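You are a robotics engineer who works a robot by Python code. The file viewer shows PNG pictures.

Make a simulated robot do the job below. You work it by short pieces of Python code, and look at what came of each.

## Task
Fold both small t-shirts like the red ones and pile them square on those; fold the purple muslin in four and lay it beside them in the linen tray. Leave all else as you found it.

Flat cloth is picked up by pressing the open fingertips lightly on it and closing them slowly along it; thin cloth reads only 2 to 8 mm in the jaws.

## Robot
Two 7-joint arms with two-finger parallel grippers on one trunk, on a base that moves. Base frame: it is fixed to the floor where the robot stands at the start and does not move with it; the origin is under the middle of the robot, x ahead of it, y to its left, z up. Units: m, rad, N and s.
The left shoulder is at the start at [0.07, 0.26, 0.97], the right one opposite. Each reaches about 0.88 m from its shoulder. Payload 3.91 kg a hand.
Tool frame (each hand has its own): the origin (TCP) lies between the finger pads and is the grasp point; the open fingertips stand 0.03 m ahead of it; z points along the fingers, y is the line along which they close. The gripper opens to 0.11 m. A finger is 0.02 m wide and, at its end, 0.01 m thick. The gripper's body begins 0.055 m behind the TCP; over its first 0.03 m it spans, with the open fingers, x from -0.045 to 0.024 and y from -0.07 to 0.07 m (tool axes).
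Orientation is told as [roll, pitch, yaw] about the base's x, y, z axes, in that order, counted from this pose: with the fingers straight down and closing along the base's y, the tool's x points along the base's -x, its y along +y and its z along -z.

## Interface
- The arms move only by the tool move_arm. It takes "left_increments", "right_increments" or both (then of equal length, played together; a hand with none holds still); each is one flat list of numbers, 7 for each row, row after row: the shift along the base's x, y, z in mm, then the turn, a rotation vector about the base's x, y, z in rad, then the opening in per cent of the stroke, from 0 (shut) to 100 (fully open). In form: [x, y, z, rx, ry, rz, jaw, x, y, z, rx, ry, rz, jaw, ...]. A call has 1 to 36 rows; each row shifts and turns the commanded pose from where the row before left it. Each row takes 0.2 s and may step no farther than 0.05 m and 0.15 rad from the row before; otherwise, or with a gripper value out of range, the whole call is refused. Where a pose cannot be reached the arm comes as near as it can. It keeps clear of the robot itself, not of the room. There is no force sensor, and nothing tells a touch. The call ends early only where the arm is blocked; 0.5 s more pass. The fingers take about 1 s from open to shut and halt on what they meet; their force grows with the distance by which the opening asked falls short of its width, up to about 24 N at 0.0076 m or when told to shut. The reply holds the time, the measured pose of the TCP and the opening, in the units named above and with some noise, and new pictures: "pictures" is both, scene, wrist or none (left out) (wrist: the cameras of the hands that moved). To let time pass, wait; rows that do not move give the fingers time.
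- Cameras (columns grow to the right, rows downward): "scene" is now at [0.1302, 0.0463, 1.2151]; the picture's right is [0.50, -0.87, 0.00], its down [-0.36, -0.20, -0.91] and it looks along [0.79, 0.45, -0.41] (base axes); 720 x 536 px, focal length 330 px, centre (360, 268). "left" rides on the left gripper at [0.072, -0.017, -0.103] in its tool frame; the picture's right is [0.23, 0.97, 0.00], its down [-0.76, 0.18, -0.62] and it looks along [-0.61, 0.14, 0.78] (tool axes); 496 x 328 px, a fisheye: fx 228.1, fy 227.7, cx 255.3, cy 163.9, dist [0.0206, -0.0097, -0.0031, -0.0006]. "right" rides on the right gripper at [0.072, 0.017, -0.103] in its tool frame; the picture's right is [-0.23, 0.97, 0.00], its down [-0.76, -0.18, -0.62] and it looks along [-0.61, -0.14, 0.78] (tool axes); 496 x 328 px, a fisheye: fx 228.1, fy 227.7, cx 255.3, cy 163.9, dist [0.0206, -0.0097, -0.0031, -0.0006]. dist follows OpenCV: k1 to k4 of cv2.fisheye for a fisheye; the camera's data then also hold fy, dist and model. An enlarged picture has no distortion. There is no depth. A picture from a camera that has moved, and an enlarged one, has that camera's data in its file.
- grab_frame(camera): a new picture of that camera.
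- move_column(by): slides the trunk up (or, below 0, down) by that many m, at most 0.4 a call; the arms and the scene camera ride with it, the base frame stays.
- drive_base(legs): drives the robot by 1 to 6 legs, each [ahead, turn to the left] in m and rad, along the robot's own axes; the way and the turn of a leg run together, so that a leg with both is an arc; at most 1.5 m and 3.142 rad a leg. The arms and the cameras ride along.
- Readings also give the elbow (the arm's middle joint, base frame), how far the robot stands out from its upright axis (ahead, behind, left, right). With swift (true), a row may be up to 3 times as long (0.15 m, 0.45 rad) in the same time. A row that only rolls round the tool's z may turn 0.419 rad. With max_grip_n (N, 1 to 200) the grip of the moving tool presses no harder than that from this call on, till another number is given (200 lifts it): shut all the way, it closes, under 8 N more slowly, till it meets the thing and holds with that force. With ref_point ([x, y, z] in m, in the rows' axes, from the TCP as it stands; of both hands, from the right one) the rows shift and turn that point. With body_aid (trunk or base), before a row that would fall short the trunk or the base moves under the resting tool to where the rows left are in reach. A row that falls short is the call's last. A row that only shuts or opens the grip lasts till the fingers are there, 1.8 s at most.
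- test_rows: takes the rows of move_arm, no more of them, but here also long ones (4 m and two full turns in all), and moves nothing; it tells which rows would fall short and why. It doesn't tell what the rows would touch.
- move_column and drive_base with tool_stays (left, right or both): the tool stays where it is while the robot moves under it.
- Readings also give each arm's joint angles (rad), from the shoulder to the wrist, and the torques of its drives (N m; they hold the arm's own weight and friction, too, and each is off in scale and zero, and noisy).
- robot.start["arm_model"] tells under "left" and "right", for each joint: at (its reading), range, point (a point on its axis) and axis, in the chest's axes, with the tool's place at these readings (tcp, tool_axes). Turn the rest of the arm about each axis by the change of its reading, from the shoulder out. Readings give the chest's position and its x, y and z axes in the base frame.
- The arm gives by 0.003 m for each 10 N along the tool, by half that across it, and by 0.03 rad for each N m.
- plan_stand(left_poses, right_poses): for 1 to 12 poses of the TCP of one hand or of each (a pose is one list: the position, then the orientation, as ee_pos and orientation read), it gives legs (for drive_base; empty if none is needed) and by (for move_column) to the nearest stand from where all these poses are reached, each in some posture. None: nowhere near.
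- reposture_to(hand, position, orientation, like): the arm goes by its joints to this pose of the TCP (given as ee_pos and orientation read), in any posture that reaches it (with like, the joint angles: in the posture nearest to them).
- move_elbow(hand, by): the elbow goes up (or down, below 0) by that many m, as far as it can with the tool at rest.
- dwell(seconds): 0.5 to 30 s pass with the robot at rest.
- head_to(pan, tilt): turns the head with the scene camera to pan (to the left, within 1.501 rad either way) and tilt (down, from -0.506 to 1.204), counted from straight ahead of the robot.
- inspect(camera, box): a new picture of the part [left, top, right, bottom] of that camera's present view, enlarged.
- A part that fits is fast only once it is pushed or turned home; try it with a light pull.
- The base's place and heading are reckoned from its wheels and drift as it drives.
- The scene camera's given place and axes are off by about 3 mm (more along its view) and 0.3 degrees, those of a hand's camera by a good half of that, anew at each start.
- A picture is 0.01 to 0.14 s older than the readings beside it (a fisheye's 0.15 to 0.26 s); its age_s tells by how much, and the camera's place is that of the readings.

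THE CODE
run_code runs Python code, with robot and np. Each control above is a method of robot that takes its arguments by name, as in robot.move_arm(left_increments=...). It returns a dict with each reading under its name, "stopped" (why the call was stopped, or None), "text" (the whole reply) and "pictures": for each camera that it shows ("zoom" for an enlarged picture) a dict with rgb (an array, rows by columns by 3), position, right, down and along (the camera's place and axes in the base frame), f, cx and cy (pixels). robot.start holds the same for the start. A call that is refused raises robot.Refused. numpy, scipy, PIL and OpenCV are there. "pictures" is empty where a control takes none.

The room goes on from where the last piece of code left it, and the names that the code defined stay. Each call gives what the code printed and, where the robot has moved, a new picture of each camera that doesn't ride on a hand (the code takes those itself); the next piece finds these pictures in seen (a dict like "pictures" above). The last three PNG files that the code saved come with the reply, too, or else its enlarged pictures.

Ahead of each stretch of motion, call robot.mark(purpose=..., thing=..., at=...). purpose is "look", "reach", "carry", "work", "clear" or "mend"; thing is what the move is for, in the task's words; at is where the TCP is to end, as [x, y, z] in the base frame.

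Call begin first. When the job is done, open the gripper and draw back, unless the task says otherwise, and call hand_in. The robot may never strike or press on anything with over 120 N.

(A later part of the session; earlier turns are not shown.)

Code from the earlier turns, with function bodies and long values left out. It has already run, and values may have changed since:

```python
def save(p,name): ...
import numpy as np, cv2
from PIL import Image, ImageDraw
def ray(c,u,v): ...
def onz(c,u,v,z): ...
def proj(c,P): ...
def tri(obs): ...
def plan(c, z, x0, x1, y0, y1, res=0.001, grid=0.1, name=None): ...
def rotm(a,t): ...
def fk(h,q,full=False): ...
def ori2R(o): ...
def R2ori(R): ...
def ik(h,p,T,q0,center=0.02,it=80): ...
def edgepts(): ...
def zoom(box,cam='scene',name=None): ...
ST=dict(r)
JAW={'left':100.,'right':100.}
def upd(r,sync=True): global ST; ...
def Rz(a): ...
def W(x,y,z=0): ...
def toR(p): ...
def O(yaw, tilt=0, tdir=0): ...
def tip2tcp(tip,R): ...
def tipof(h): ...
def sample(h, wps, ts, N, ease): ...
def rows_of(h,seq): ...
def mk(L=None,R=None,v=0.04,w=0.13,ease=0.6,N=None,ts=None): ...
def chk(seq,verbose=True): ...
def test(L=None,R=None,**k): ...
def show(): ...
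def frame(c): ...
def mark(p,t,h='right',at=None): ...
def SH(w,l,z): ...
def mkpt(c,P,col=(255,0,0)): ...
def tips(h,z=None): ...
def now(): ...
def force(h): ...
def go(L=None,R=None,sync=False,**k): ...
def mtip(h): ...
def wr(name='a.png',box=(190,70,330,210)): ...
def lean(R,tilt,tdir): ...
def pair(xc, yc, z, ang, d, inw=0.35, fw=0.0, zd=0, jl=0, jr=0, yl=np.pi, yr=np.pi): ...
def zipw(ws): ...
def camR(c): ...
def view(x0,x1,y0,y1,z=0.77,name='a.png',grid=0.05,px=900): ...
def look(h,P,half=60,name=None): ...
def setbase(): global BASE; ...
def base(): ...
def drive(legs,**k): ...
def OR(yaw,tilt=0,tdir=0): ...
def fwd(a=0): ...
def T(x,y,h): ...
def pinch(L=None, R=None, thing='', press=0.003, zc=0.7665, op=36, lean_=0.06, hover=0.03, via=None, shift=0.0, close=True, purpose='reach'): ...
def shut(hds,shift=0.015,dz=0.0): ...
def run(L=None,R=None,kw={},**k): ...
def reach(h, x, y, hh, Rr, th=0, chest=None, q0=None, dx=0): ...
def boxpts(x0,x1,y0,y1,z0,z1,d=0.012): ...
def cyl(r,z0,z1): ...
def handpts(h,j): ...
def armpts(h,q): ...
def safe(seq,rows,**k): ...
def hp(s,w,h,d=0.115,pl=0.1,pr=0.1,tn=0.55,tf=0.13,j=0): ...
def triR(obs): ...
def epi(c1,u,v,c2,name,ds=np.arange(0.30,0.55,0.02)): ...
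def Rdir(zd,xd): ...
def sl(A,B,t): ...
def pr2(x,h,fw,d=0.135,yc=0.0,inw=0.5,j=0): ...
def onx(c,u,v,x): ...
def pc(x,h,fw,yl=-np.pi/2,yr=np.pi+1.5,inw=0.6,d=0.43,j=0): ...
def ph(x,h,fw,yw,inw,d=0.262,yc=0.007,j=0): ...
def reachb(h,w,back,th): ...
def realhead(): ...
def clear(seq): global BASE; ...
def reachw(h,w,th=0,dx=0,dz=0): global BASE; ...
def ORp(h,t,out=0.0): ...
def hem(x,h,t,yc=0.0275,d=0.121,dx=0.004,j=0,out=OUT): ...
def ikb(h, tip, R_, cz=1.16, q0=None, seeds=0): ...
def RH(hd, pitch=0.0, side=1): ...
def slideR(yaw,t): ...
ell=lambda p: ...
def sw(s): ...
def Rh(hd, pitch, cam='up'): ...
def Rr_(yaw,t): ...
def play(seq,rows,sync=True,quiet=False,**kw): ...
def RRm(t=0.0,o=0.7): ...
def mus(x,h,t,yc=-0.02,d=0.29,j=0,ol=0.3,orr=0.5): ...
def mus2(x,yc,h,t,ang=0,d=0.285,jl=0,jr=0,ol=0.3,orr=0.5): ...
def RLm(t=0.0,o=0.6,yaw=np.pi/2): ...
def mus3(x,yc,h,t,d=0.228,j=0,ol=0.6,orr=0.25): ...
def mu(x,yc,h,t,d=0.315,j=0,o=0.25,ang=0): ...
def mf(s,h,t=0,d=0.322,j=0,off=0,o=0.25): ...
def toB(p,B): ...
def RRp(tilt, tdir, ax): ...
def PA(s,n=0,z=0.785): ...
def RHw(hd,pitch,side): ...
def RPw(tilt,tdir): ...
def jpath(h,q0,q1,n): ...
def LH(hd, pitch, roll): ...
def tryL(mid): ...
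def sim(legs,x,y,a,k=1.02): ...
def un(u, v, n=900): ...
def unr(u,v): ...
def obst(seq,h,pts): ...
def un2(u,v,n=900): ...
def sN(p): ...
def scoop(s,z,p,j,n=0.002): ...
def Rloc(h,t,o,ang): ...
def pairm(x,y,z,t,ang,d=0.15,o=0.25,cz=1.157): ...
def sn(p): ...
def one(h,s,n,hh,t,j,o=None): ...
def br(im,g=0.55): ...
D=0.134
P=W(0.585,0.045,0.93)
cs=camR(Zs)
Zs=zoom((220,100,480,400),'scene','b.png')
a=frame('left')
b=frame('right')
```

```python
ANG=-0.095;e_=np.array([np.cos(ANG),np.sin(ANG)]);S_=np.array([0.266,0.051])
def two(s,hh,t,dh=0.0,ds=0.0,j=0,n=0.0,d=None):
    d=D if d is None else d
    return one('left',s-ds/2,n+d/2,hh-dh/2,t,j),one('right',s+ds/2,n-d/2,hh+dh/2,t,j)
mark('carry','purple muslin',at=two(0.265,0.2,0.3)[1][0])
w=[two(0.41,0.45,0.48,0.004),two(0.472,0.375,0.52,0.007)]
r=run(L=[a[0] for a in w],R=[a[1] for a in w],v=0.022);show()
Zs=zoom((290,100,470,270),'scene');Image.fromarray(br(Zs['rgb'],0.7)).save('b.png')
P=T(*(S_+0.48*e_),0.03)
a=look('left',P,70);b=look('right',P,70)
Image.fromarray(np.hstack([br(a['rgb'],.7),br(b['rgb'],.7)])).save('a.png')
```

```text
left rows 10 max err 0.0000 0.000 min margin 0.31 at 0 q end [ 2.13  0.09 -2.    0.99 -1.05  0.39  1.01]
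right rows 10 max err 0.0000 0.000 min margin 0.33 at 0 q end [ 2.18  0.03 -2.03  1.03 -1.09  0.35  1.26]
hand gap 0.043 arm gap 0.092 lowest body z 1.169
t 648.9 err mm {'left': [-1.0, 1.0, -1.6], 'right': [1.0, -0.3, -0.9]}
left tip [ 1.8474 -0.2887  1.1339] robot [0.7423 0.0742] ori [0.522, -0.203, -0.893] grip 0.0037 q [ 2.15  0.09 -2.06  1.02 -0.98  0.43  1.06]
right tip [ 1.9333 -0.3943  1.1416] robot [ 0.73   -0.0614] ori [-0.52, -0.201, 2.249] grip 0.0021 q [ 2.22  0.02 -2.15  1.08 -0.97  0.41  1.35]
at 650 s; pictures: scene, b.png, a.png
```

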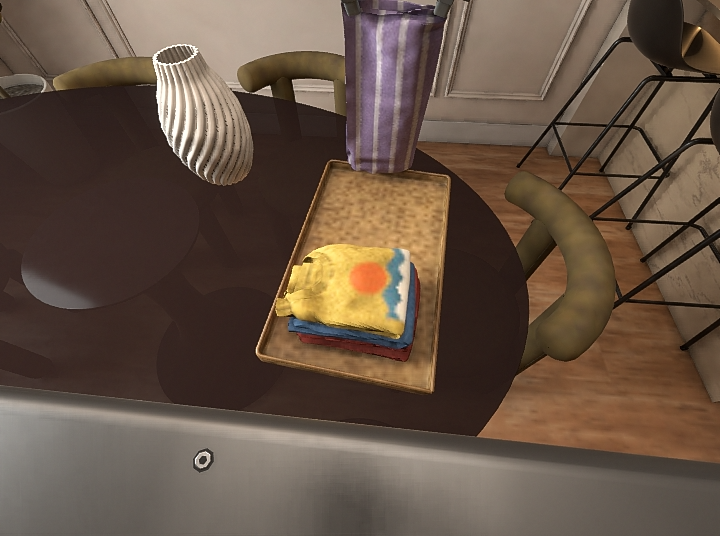

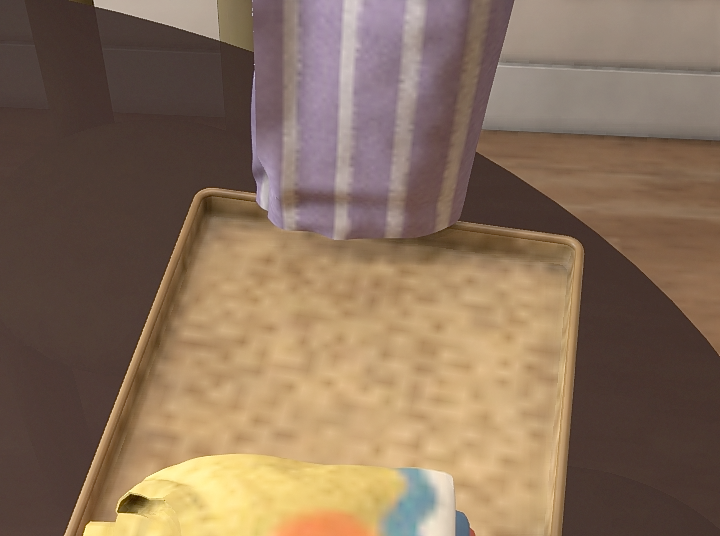

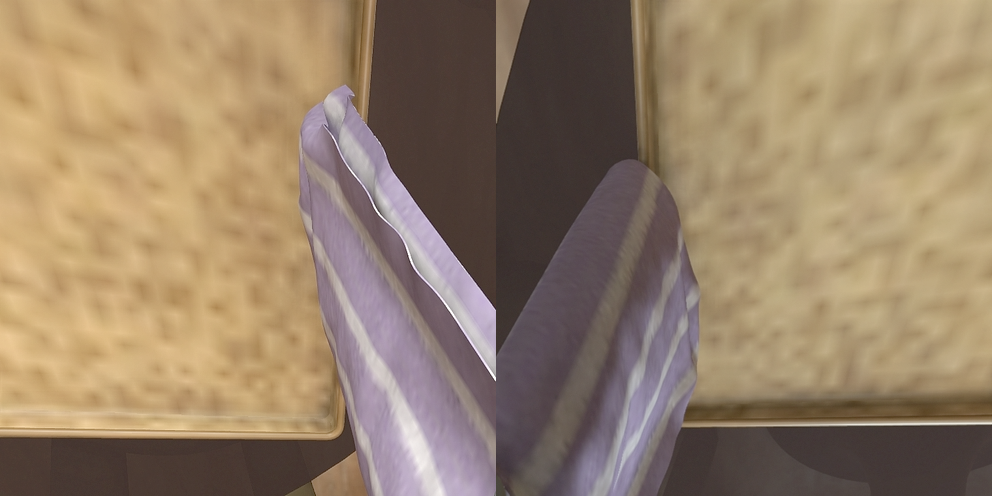

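```python
p,e=tri([(Zs,260,205),(a,345,87)]);print('left far-layer corner',sn(p),e)
p,e=tri([(Zs,268,215),(a,322,122)]);print('left near-layer corner',sn(p),e)
p,e=tri([(Zs,458,221),(b,140,160)]);print('right',sn(p),e)
p,e=tri([(Zs,340,240),(a,299,208)]);print('mid',sn(p),e)
print('rim',sn(onz(Zs,208,192,0.794)),sn(onz(Zs,578,242,0.794)),sn(onz(a,338,432,0.794)))
```

```text
left far-layer corner [0.4988 0.0975 0.038 ] [0.0009, 0.0009]
left near-layer corner [0.4826 0.0836 0.046 ] [0.0049, 0.0049]
right [ 0.5134 -0.058   0.0345] [0.0009, 0.0009]
mid [0.4739 0.0296 0.0355] [0.0003, 0.0003]
rim [0.5146 0.145  0.03  ] [ 0.5132 -0.1515  0.03  ] [ 0.5083 -0.1485  0.03  ]
at 650 s; pictures: none, as the robot has not moved
```

```python
st=[(0.015,0.369,0.52),(0.060,0.350,0.50),(0.120,0.305,0.45),(0.172,0.247,0.39),(0.202,0.198,0.34),(0.212,0.175,0.32)]
ws=[two(0.472-s,h,t,0.007) for s,h,t in st]
seq={h:[(tip2tcp(w[i][0],w[i][1]),w[i][1],0) for w in ws] for i,h in enumerate(('left','right'))}
rows={h:rows_of(h,s) for h,s in seq.items()}
r=safe(seq,rows,swift=True);show()
Zs=zoom((290,100,470,270),'scene');Image.fromarray(br(Zs['rgb'],0.8)).save('b.png')
P=T(*(S_+0.38*e_),0.01)
a=look('left',P,110);b=look('right',P,110)
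Image.fromarray(np.hstack([br(a['rgb'],.8),br(b['rgb'],.8)])).save('a.png')
```

```text
left rows 6 max err 0.0000 0.000 min margin 0.41 at 2 q end [ 1.95  0.39 -1.93  2.02 -1.02 -0.08  1.55]
right rows 6 max err 0.0000 0.000 min margin 0.38 at 2 q end [ 2.01  0.19 -1.95  2.   -1.04 -0.09  1.92]
hand gap 0.043 arm gap 0.092 lowest body z 0.988
t 651.9 err mm {'left': [-0.8, -0.6, 1.4], 'right': [-0.2, -1.0, -1.3]}
left tip [ 1.6825 -0.4231  0.9369] robot [0.5303 0.0931] ori [0.323, -0.2, -0.894] grip 0.0037 q [ 2.01  0.37 -2.02  2.03 -0.94 -0.07  1.57]
right tip [ 1.767  -0.528   0.9412] robot [ 0.5176 -0.0409] ori [-0.318, -0.203, 2.244] grip 0.0021 q [ 2.06  0.17 -2.03  2.01 -0.96 -0.08  1.94]
at 652 s; pictures: scene, b.png, a.png
```

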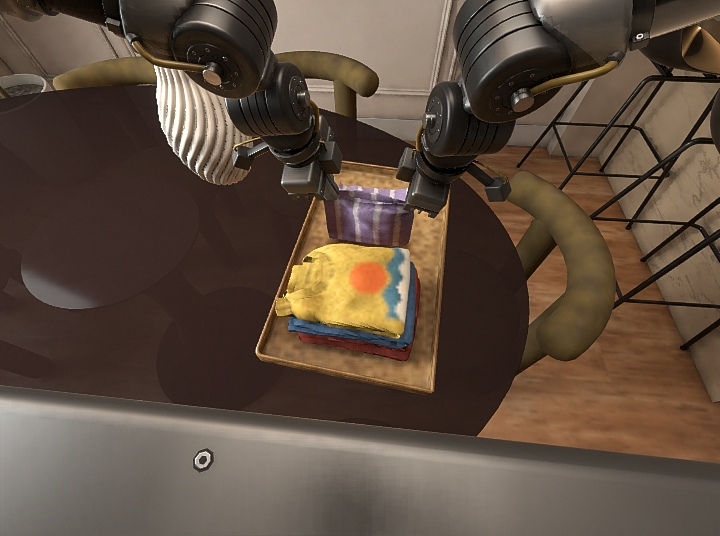

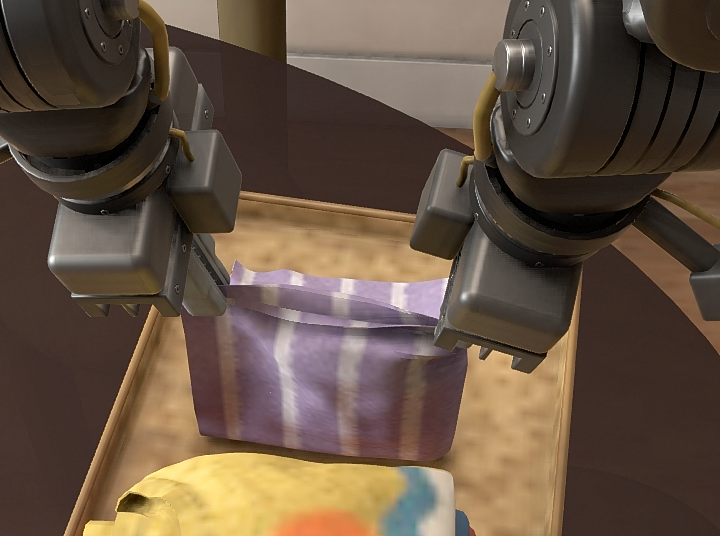

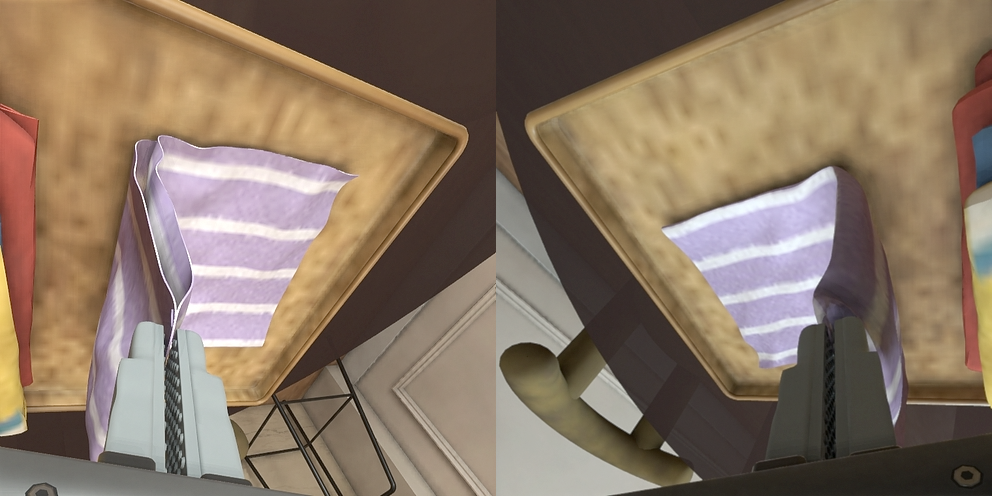

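```python
p,e=tri([(Zs,236,260),(a,358,177)]);print('far-left',sn(p),e)
p,e=tri([(a,264,346),(b,165,228)]);print('far-right',sn(p),e)
for n,c,u,v in(('FL',a,358,177),('FR',b,165,228),('FR by left',a,264,346),('mid by left',a,300,268),('side L',a,235,147),('bend L',a,160,137),('side R',b,280,190),('bend R',b,336,166)):
    print(n,sn(onz(c,u,v,0.774)),sn(onz(c,u,v,0.784)))
print('bend head',sn(onz(Zs,202,435,0.78)),sn(onz(Zs,445,458,0.78)))
print(sn(mtip('left')),sn(mtip('right')))
z1=look('left',T(*(S_+0.44*e_+0.08*np.array([-e_[1],e_[0]])),0.01),30);z2=look('right',T(*(S_+0.44*e_-0.08*np.array([-e_[1],e_[0]])),0.01),30)
Image.fromarray(np.hstack([z1['rgb'],z2['rgb']])).save('a.png')
```

```text
far-left [0.451  0.1075 0.0213] [0.0, 0.0]
far-right [ 0.4674 -0.0671  0.0155] [0.003, 0.003]
FL [0.4621 0.1051 0.01  ] [0.4523 0.1073 0.02  ]
FR [ 0.4686 -0.0659  0.01  ] [ 0.4587 -0.0696  0.02  ]
FR by left [ 0.4775 -0.0738  0.01  ] [ 0.4671 -0.0649  0.02  ]
mid by left [0.4606 0.0249 0.01  ] [0.4509 0.0301 0.02  ]
side L [0.3493 0.1025 0.01  ] [0.3437 0.1048 0.02  ]
bend L [0.2961 0.0971 0.01  ] [0.2926 0.0996 0.02  ]
side R [ 0.3474 -0.0747  0.01  ] [ 0.342 -0.078  0.02 ]
bend R [ 0.3005 -0.0813  0.01  ] [ 0.2968 -0.0844  0.02  ]
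bend head [0.2826 0.0936 0.016 ] [ 0.2953 -0.0749  0.016 ]
[0.2591 0.067  0.1729] [ 0.2592 -0.0676  0.1772]
at 652 s; pictures: a.png
```

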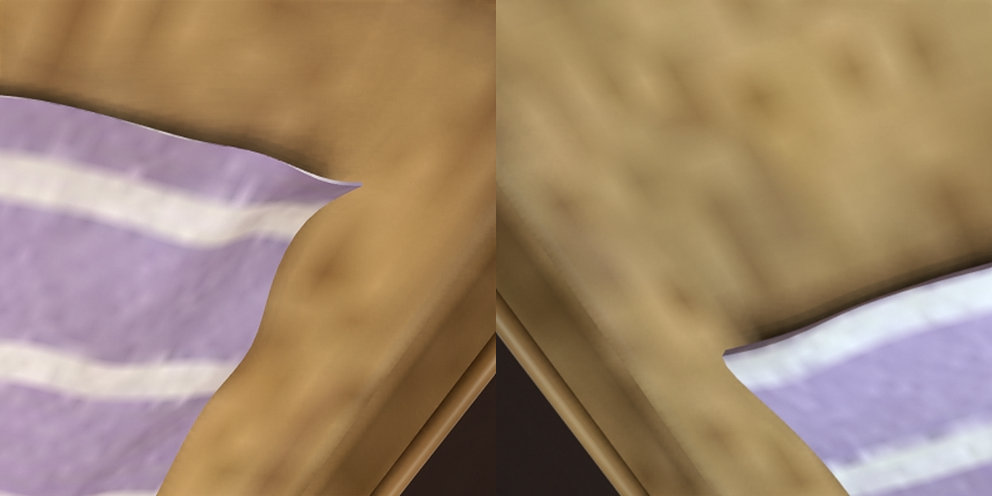

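```python
def two2(s,n,hh,t,rot,j=0,d=None,dh=0.0):
    d=D if d is None else d
    out=[]
    for h,g in(('left',1),('right',-1)):
        w=one(h,s-g*np.sin(rot)*d/2,n+g*np.cos(rot)*d/2,hh-g*dh/2,t,j);out.append((w[0],Rz(rot*0.8)@w[1],j))
    return out
mark('work','purple muslin',at=two2(0.442,0.017,0.05,0.22,0.10)[1][0])
w=[two2(0.292,0.004,0.167,0.28,0.04,dh=0.005),two2(0.342,0.009,0.135,0.24,0.07,dh=0.004),two2(0.392,0.013,0.090,0.22,0.09,dh=0.002),two2(0.425,0.016,0.052,0.22,0.10),two2(0.440,0.017,0.032,0.22,0.105)]
r=run(L=[a[0] for a in w],R=[a[1] for a in w],v=0.022);print(sn(mtip('left')),sn(mtip('right')))
Zs=zoom((300,140,460,260),'scene');Image.fromarray(br(Zs['rgb'],0.9)).save('b.png')
a,b=wr('a.png',(150,20,370,240))
```

```text
left rows 12 max err 0.0000 0.000 min margin 0.45 at 2 q end [ 1.54  0.12 -1.89  0.9  -1.    0.14  0.87]
right rows 12 max err 0.0000 0.000 min margin 0.38 at 11 q end [ 1.53 -0.02 -1.91  0.77 -1.01  0.17  0.91]
hand gap 0.048 arm gap 0.098 lowest body z 0.858
t 654.9 err mm {'left': [0.6, -1.1, -0.3], 'right': [-1.8, 2.0, -1.4]}
[0.4327 0.0823 0.0317] [ 0.4469 -0.047   0.0306]
at 655 s; pictures: scene, b.png, a.png
```

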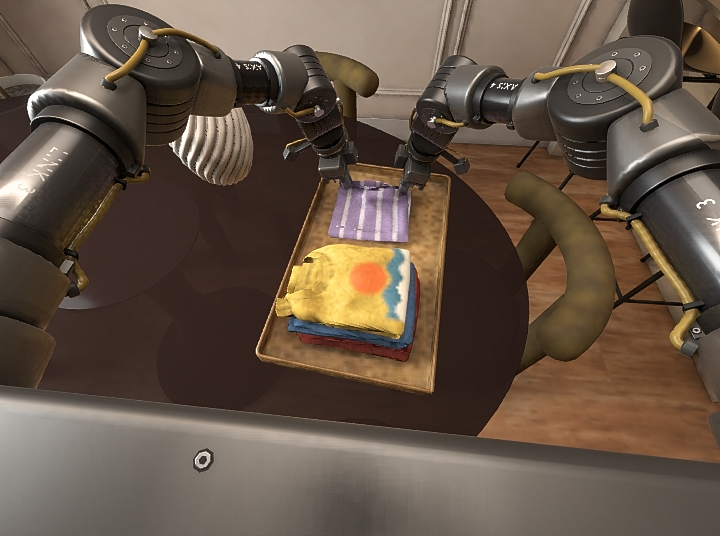

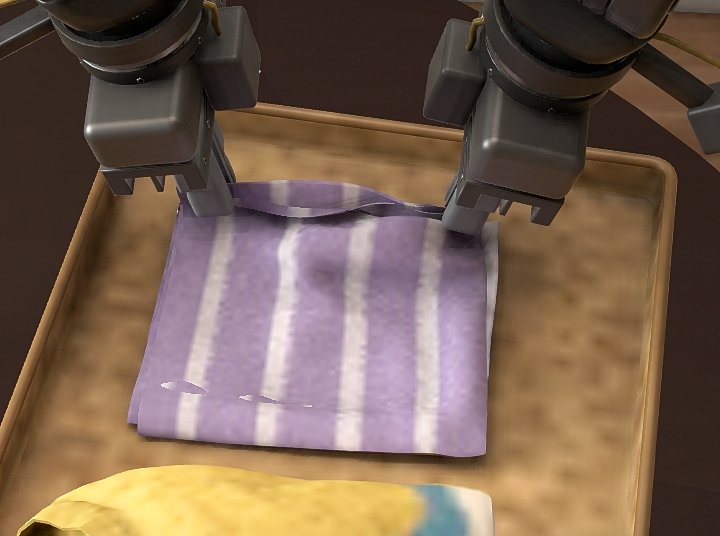

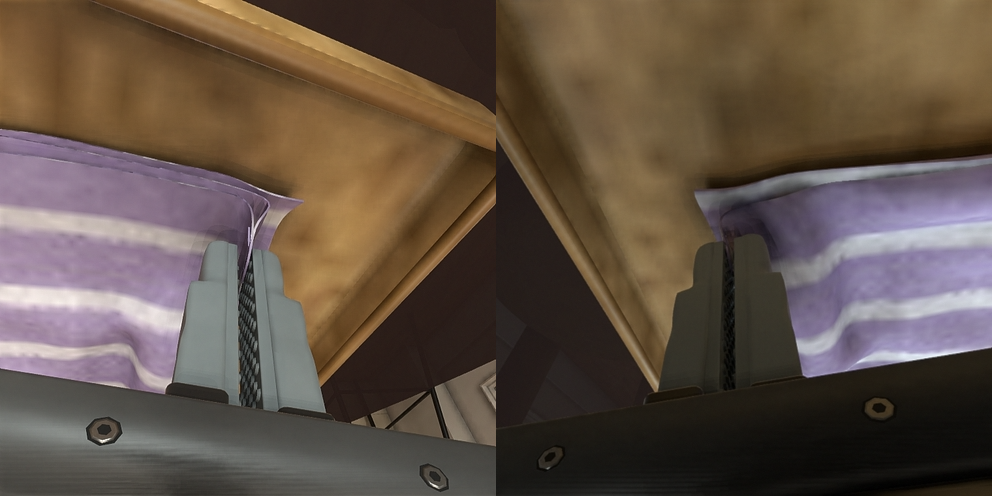

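```python
print('FL',sn(onz(a,303,201,0.785)),sn(onz(a,303,201,0.78)),'FR',sn(onz(b,199,191,0.779)))
print('fold',sn(onz(Zs,137,435,0.778)),sn(onz(Zs,486,456,0.778)))
print('cmd',sn(tipof('left')),sn(tipof('right')))
```

```text
FL [0.4524 0.108  0.021 ] [0.4553 0.1053 0.016 ] FR [ 0.46   -0.0706  0.015 ]
fold [0.2866 0.0944 0.014 ] [ 0.3069 -0.0766  0.014 ]
cmd [0.433  0.0836 0.032 ] [ 0.447  -0.0496  0.032 ]
at 655 s; pictures: none, as the robot has not moved
```

```python
def o2(h,s,n,hh,t,j):
    w=one(h,s,n,hh,t,j);return (w[0],Rz(0.075)@w[1],j)
r=run(L=[o2('left',0.436,0.0855,0.021,0.22,0)],R=[o2('right',0.446,-0.054,0.021,0.22,0)],ts=[0,2],ease=0)
mark('clear','purple muslin',at=o2('right',0.475,-0.055,0.06,0.25,18)[0])
r=run(L=[o2('left',0.440,0.086,0.022,0.22,17),o2('left',0.446,0.0865,0.0225,0.23,17),o2('left',0.466,0.088,0.023,0.26,17)],R=[o2('right',0.450,-0.054,0.022,0.22,17),o2('right',0.456,-0.0535,0.0225,0.24,17),o2('right',0.474,-0.052,0.023,0.28,17)],ts=[0,2,4,7],ease=0)
print(sn(mtip('left')),sn(mtip('right')),ST['left_grip_width'],ST['right_grip_width'])
Zs=zoom((300,140,460,260),'scene');Image.fromarray(br(Zs['rgb'],0.9)).save('b.png')
a,b=wr('a.png',(150,20,370,240))
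```

```text
left rows 2 max err 0.0000 0.000 min margin 0.50 at 0 q end [ 1.55  0.1  -1.99  0.89 -0.92  0.21  0.9 ]
right rows 2 max err 0.0000 0.000 min margin 0.38 at 0 q end [ 1.54 -0.01 -2.01  0.81 -0.93  0.21  1.  ]
hand gap 0.052 arm gap 0.105 lowest body z 0.847
t 655.8 err mm {'left': [-0.1, -0.3, 0.6], 'right': [-0.5, 2.1, -1.3]}
left rows 7 max err 0.0000 0.000 min margin 0.42 at 6 q end [ 1.49  0.02 -1.89  0.62 -0.98  0.21  0.71]
right rows 7 max err 0.0000 0.000 min margin 0.34 at 6 q end [ 1.48 -0.07 -1.88  0.6  -0.98  0.15  0.81]
hand gap 0.055 arm gap 0.107 lowest body z 0.843
t 658.6 err mm {'left': [-0.6, 0.7, 1.5], 'right': [-0.3, 1.6, 0.1]}
[0.4661 0.0889 0.0245] [ 0.4748 -0.0504  0.0232] 0.0185 0.0182
at 659 s; pictures: scene, b.png, a.png
```

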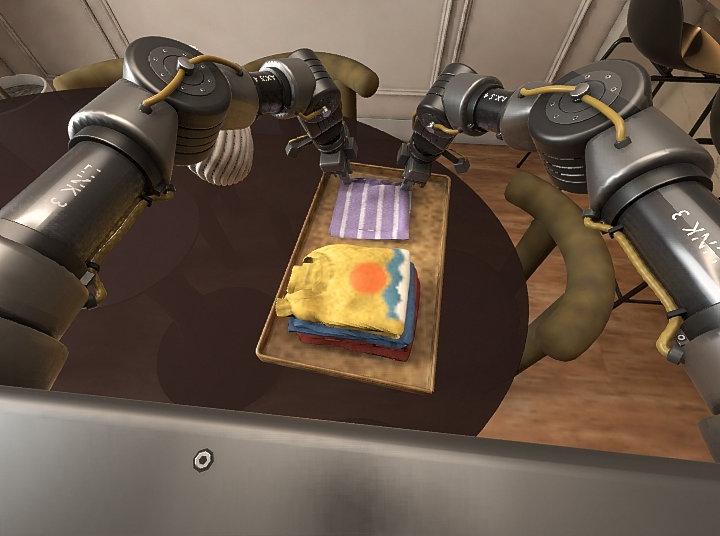

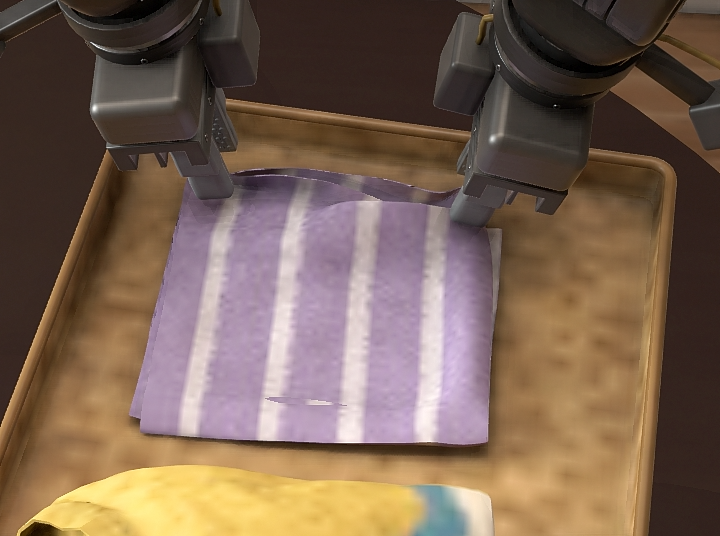

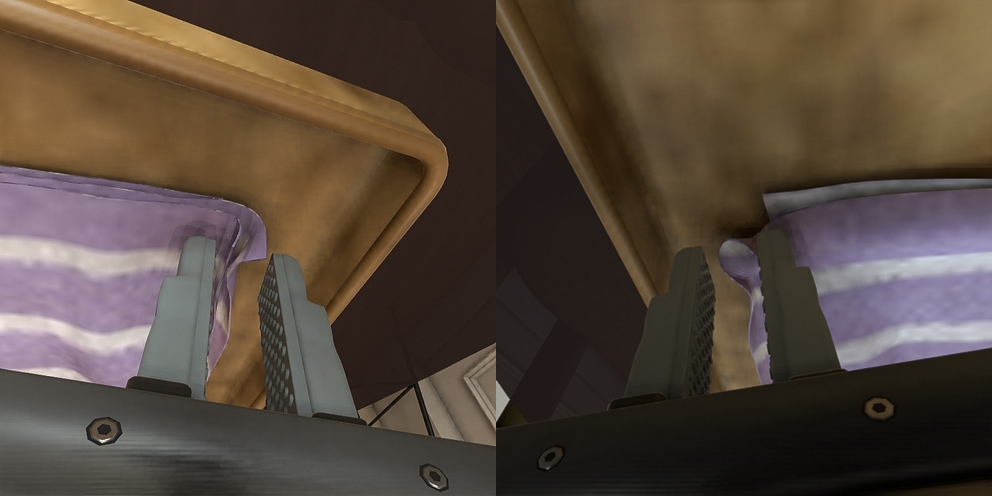

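```python
z1=zoom((220,90,300,170),'left');z2=zoom((220,90,300,170),'right')
Image.fromarray(np.hstack([br(z1['rgb'],.75),br(z2['rgb'],.75)])).resize((1488,744),Image.LANCZOS).save('a.png')
Zs=zoom((325,160,425,215),'scene');Image.fromarray(br(Zs['rgb'],0.8)).resize((1080,804),Image.LANCZOS).save('b.png')
```

```text
at 659 s; pictures: a.png, b.png
```

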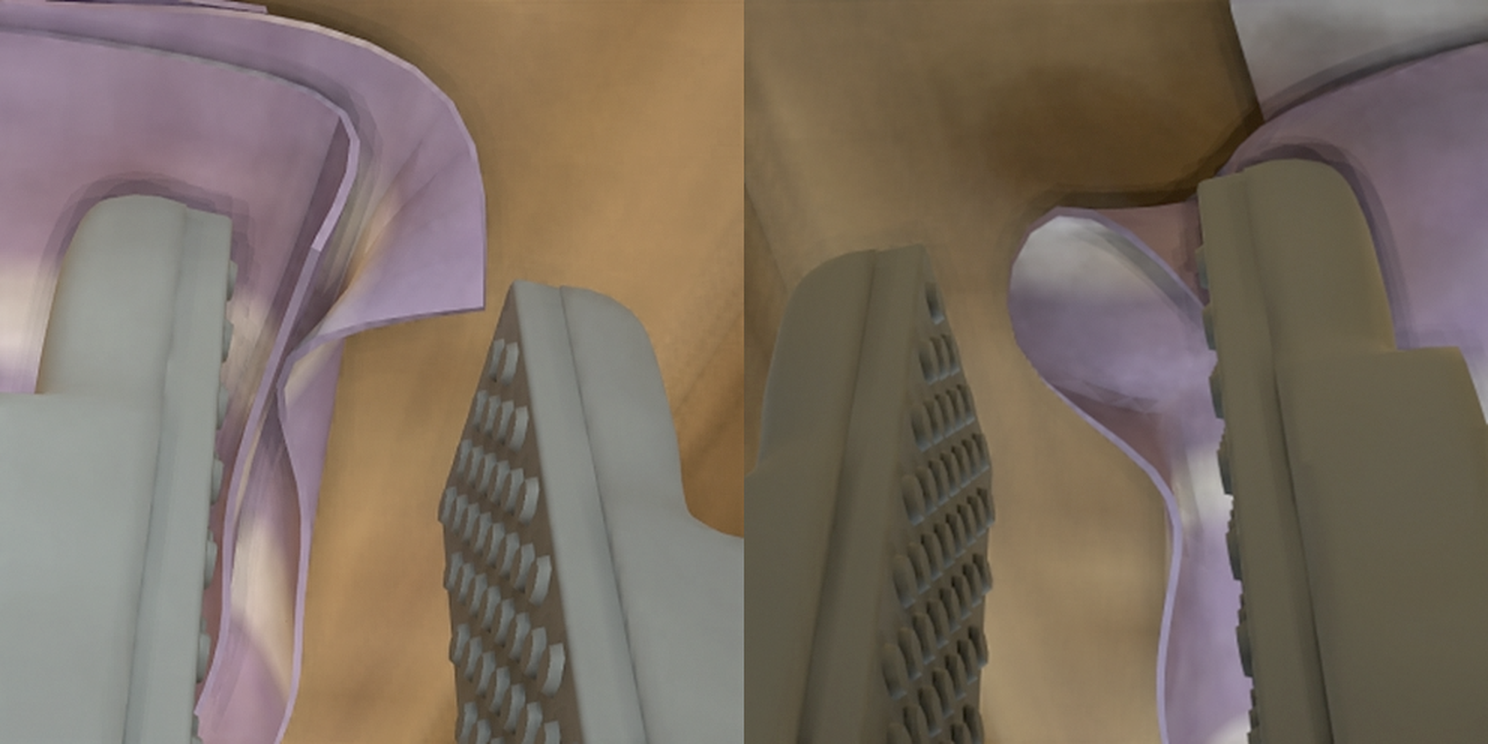

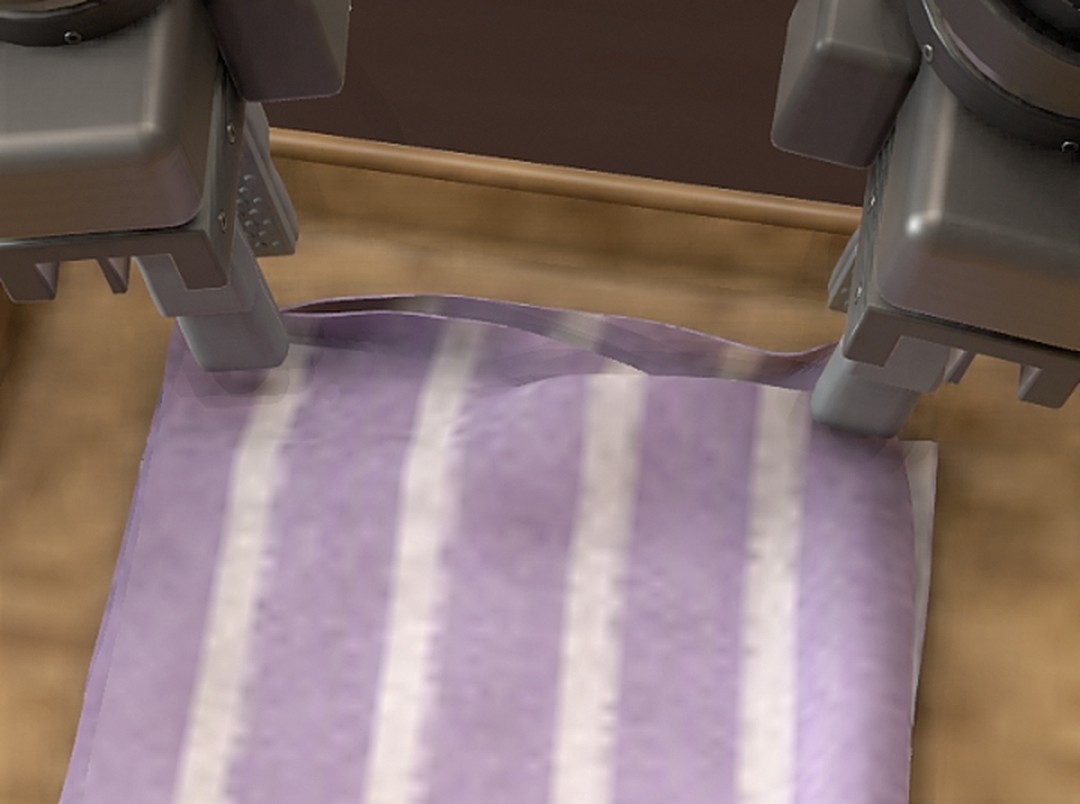

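```python
mark('work','purple muslin',at=o2('right',0.454,-0.055,0.052,0.25,18)[0])
r=run(L=[o2('left',0.455,0.087,0.0215,0.25,17)],R=[o2('right',0.460,-0.055,0.021,0.26,17)],ts=[0,4],ease=0)
print(sn(mtip('left')),sn(mtip('right')),ST['left_grip_width'],ST['right_grip_width'])
Zs=zoom((300,140,460,260),'scene');Image.fromarray(br(Zs['rgb'],0.9)).save('b.png')
a,b=wr('a.png',(190,60,330,200))
```

```text
left rows 4 max err 0.0000 0.000 min margin 0.44 at 0 q end [ 1.5   0.07 -1.89  0.73 -0.97  0.18  0.77]
right rows 4 max err 0.0000 0.000 min margin 0.35 at 0 q end [ 1.5  -0.02 -1.9   0.73 -0.97  0.13  0.88]
hand gap 0.055 arm gap 0.108 lowest body z 0.843
t 659.8 err mm {'left': [0.0, 1.3, 0.8], 'right': [0.3, 0.8, -0.7]}
[0.4559 0.0879 0.0223] [ 0.4609 -0.0546  0.0203] 0.0185 0.0182
at 660 s; pictures: scene, b.png, a.png
```

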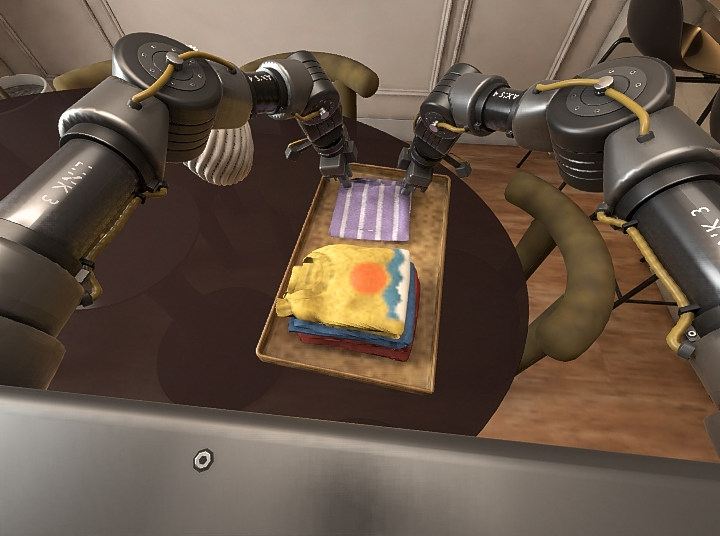

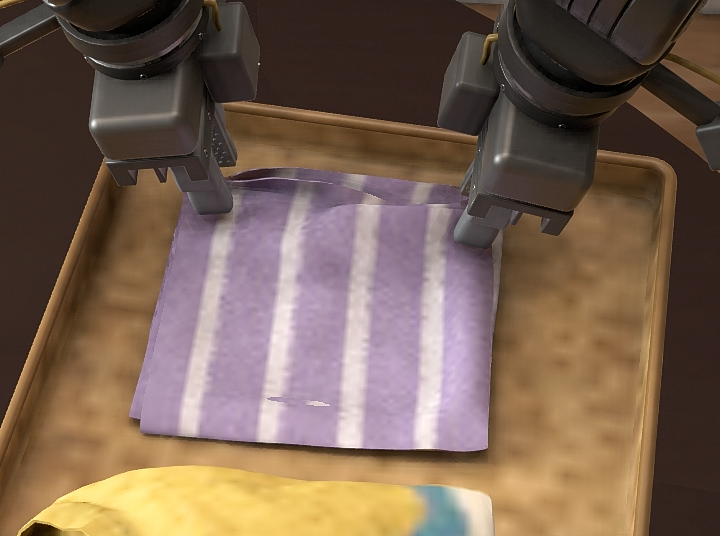

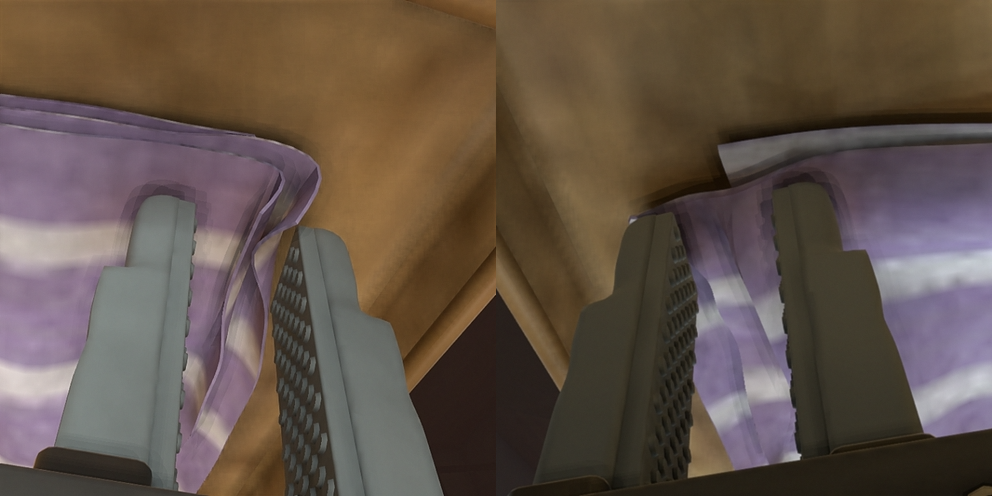

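```python
mark('clear','purple muslin',at=o2('right',0.44,-0.075,0.13,0.28,30)[0])
r=run(L=[o2('left',0.460,0.0875,0.034,0.26,20),o2('left',0.462,0.09,0.06,0.28,25),o2('left',0.455,0.10,0.10,0.28,30)],R=[o2('right',0.462,-0.055,0.034,0.27,20),o2('right',0.463,-0.058,0.06,0.29,25),o2('right',0.455,-0.068,0.10,0.28,30)],v=0.018)
Zs=zoom((300,140,460,260),'scene');Image.fromarray(br(Zs['rgb'],0.9)).save('b.png')
a,b=wr('a.png',(140,0,360,220))
```

```text
left rows 5 max err 0.0000 0.000 min margin 0.42 at 4 q end [ 1.65  0.15 -1.87  0.92 -1.04  0.17  0.86]
right rows 5 max err 0.0000 0.000 min margin 0.39 at 0 q end [ 1.65  0.09 -1.86  0.97 -1.05  0.11  1.  ]
hand gap 0.057 arm gap 0.109 lowest body z 0.854
t 661.5 err mm {'left': [-0.8, 1.8, 1.2], 'right': [-0.2, 0.9, 1.4]}
at 662 s; pictures: scene, b.png, a.png
```

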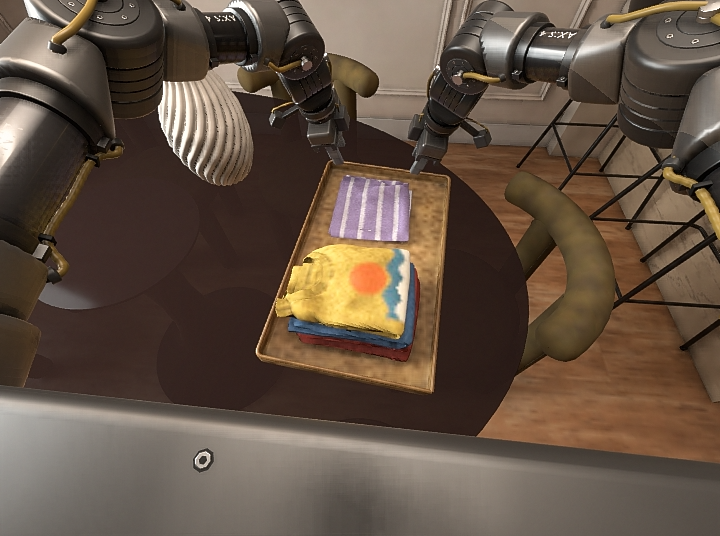

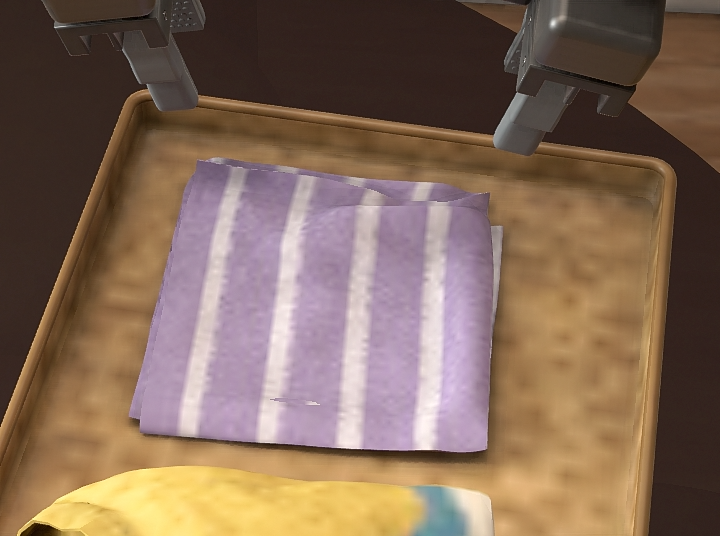

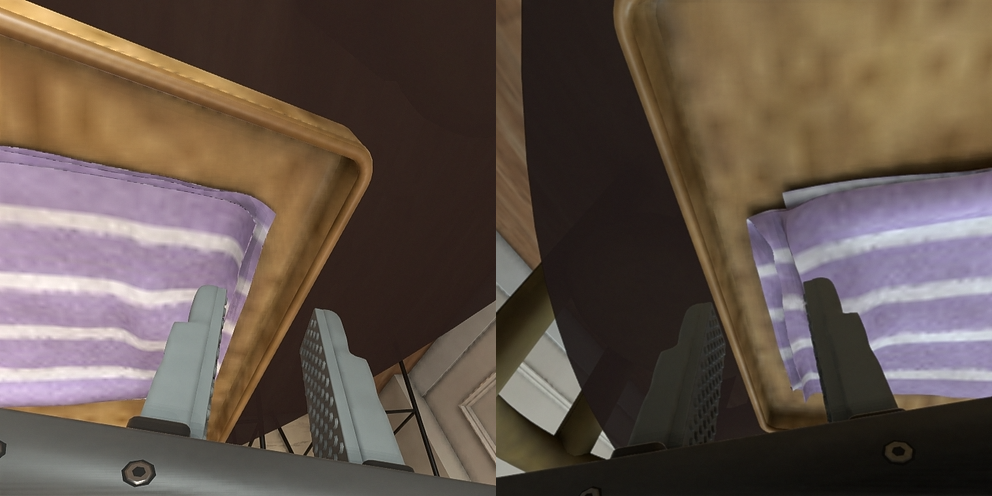

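```python
z1=zoom((215,65,295,145),'left');z2=zoom((235,65,315,145),'right')
Image.fromarray(np.hstack([br(z1['rgb'],.85),br(z2['rgb'],.85)])).resize((1488,744),Image.LANCZOS).save('a.png')
Zf=zoom((330,160,425,215),'scene');Image.fromarray(br(Zf['rgb'],0.9)).resize((1080,804),Image.LANCZOS).save('b.png')
p,e=tri([(Zs,489,193),(b,748-496,218)]);print('top right corner',sn(p),e)
p,e=tri([(Zs,503,226),(b,783-496,192)]);print('low right corner',sn(p),e)
p,e=tri([(Zs,213,157),(a,276,215)]);print('2nd left corner',sn(p),e)
p,e=tri([(Zs,197,160),(a,254,217)]);print('top left corner',sn(p),e)
print('fold',sn(onz(Zs,140,433,0.778)),sn(onz(Zs,486,450,0.778)))
Z=view(0.48,0.80,-0.17,0.20,0.78,'c.png',0.05)
```

```text
top right corner [ 0.4842 -0.0592  0.0166] [0.0031, 0.0031]
low right corner [ 0.4629 -0.07    0.0141] [0.0033, 0.0033]
2nd left corner [0.4873 0.1016 0.0127] [0.0028, 0.0028]
top left corner [0.4685 0.1055 0.0274] [0.0018, 0.0018]
fold [0.2886 0.0935 0.014 ] [ 0.311  -0.0761  0.014 ]
at 662 s; pictures: a.png, b.png, c.png
```

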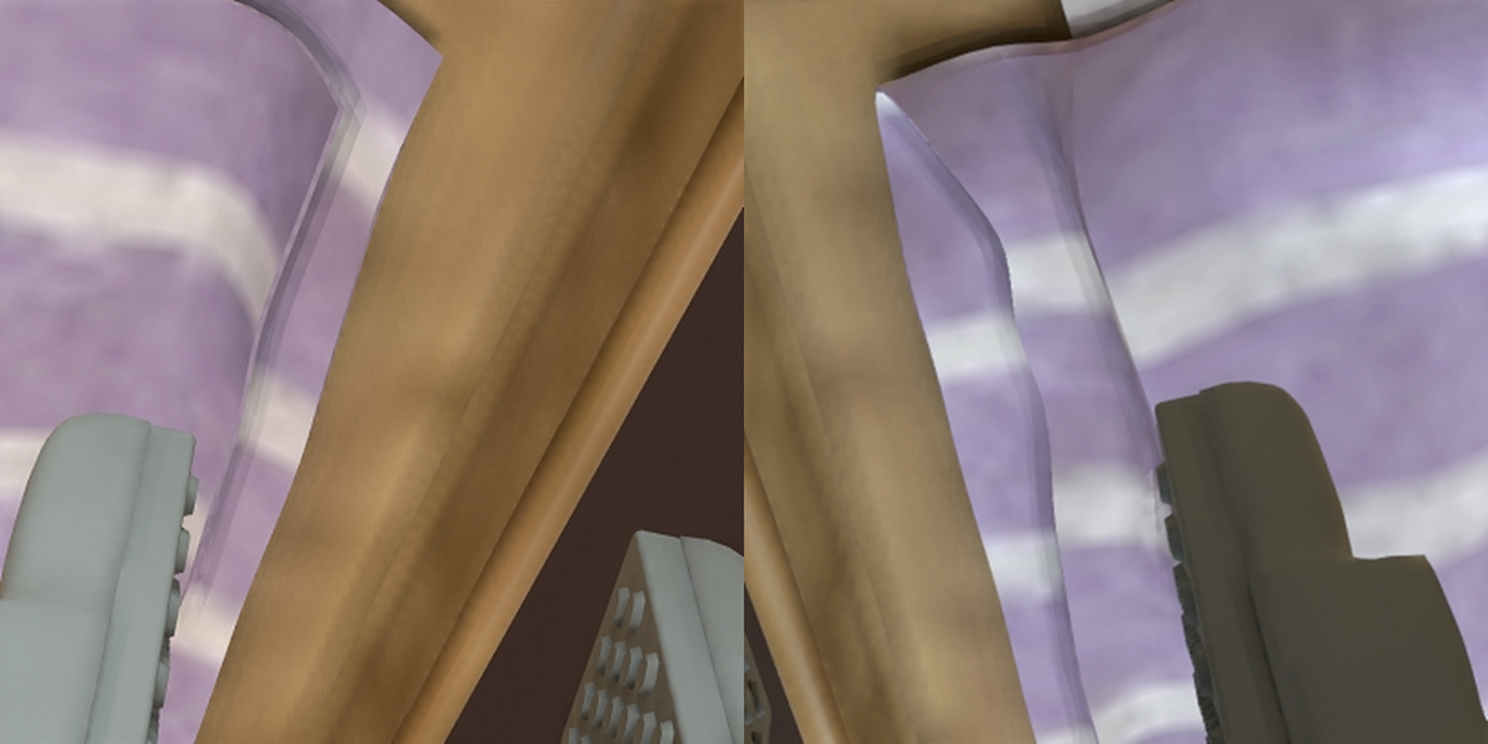

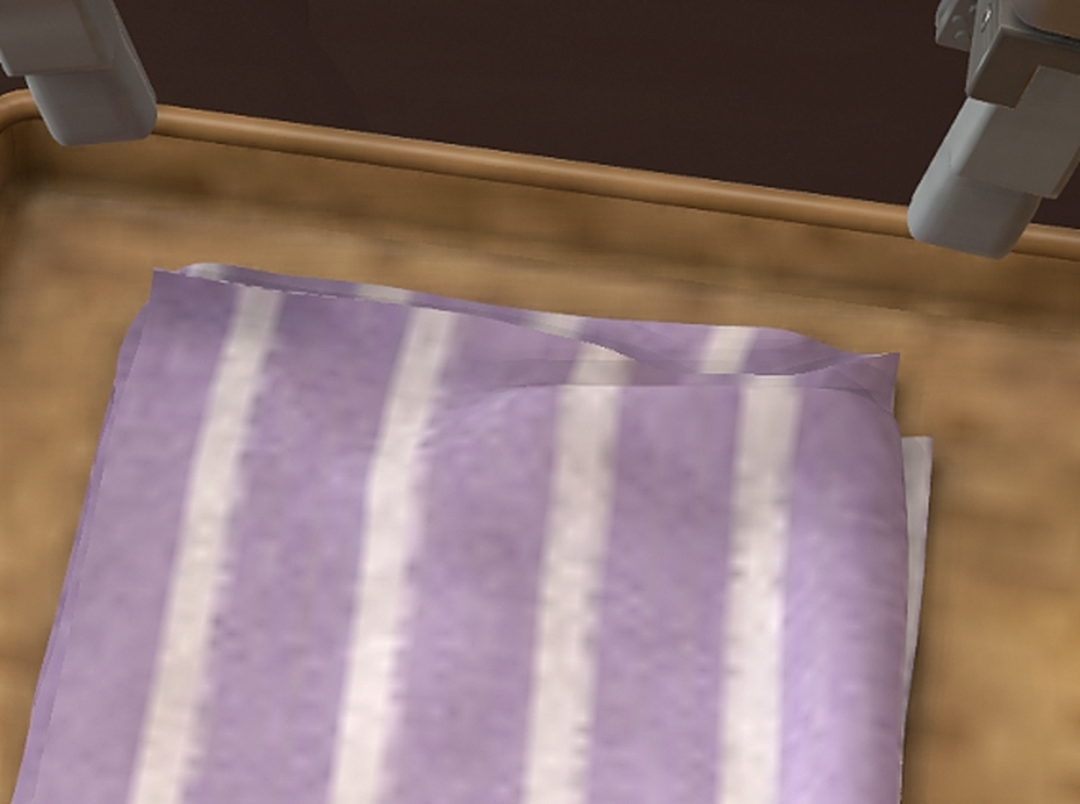

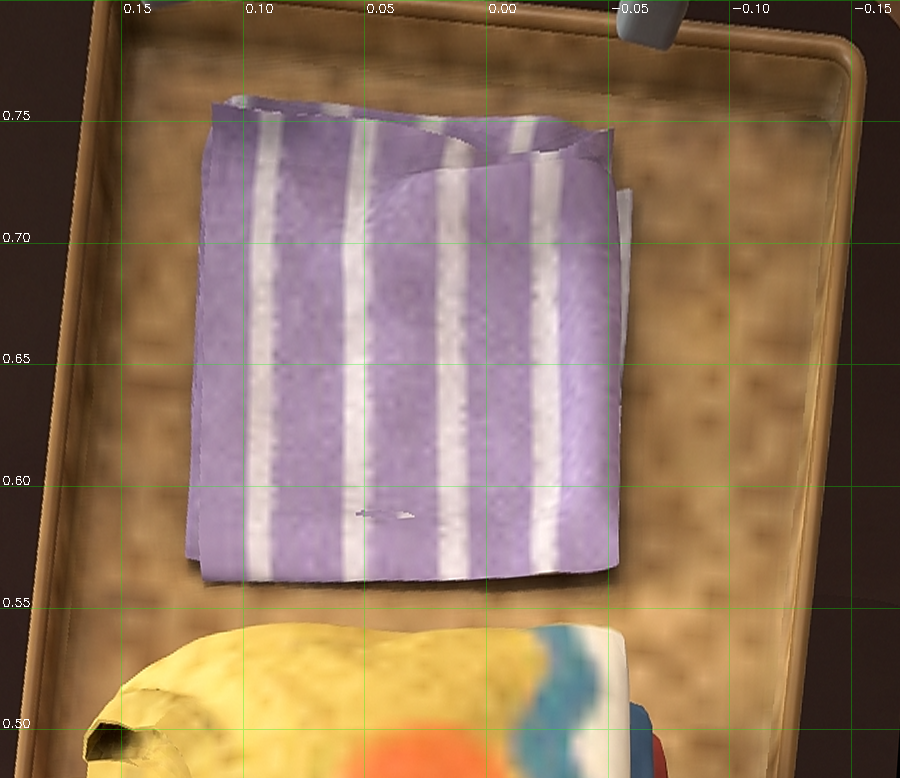

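```python
mark('mend','purple muslin',at=o2('right',0.32,-0.05,0.05,0.0,0)[0])
r=run(L=[o2('left',0.385,0.082,0.055,0.10,6),o2('left',0.368,0.076,0.036,0.04,3)],R=[o2('right',0.395,-0.056,0.055,0.10,6),o2('right',0.380,-0.054,0.038,0.04,3)],v=0.02)
print(sn(mtip('left')),sn(mtip('right')))
Zs=zoom((300,140,460,260),'scene');Image.fromarray(br(Zs['rgb'],0.9)).save('b.png')
a,b=wr('a.png',(130,0,370,240))
```

```text
left rows 6 max err 0.0000 0.000 min margin 0.41 at 5 q end [ 1.6   0.16 -1.95  1.09 -1.06  0.27  0.98]
right rows 6 max err 0.0000 0.000 min margin 0.40 at 5 q end [ 1.59  0.04 -1.95  1.01 -1.06  0.28  1.07]
hand gap 0.048 arm gap 0.100 lowest body z 0.876
t 663.4 err mm {'left': [-1.2, 2.2, -0.4], 'right': [1.1, -0.1, -0.2]}
[0.3686 0.0784 0.0356] [ 0.3808 -0.0549  0.0378]
at 663 s; pictures: scene, b.png, a.png
```

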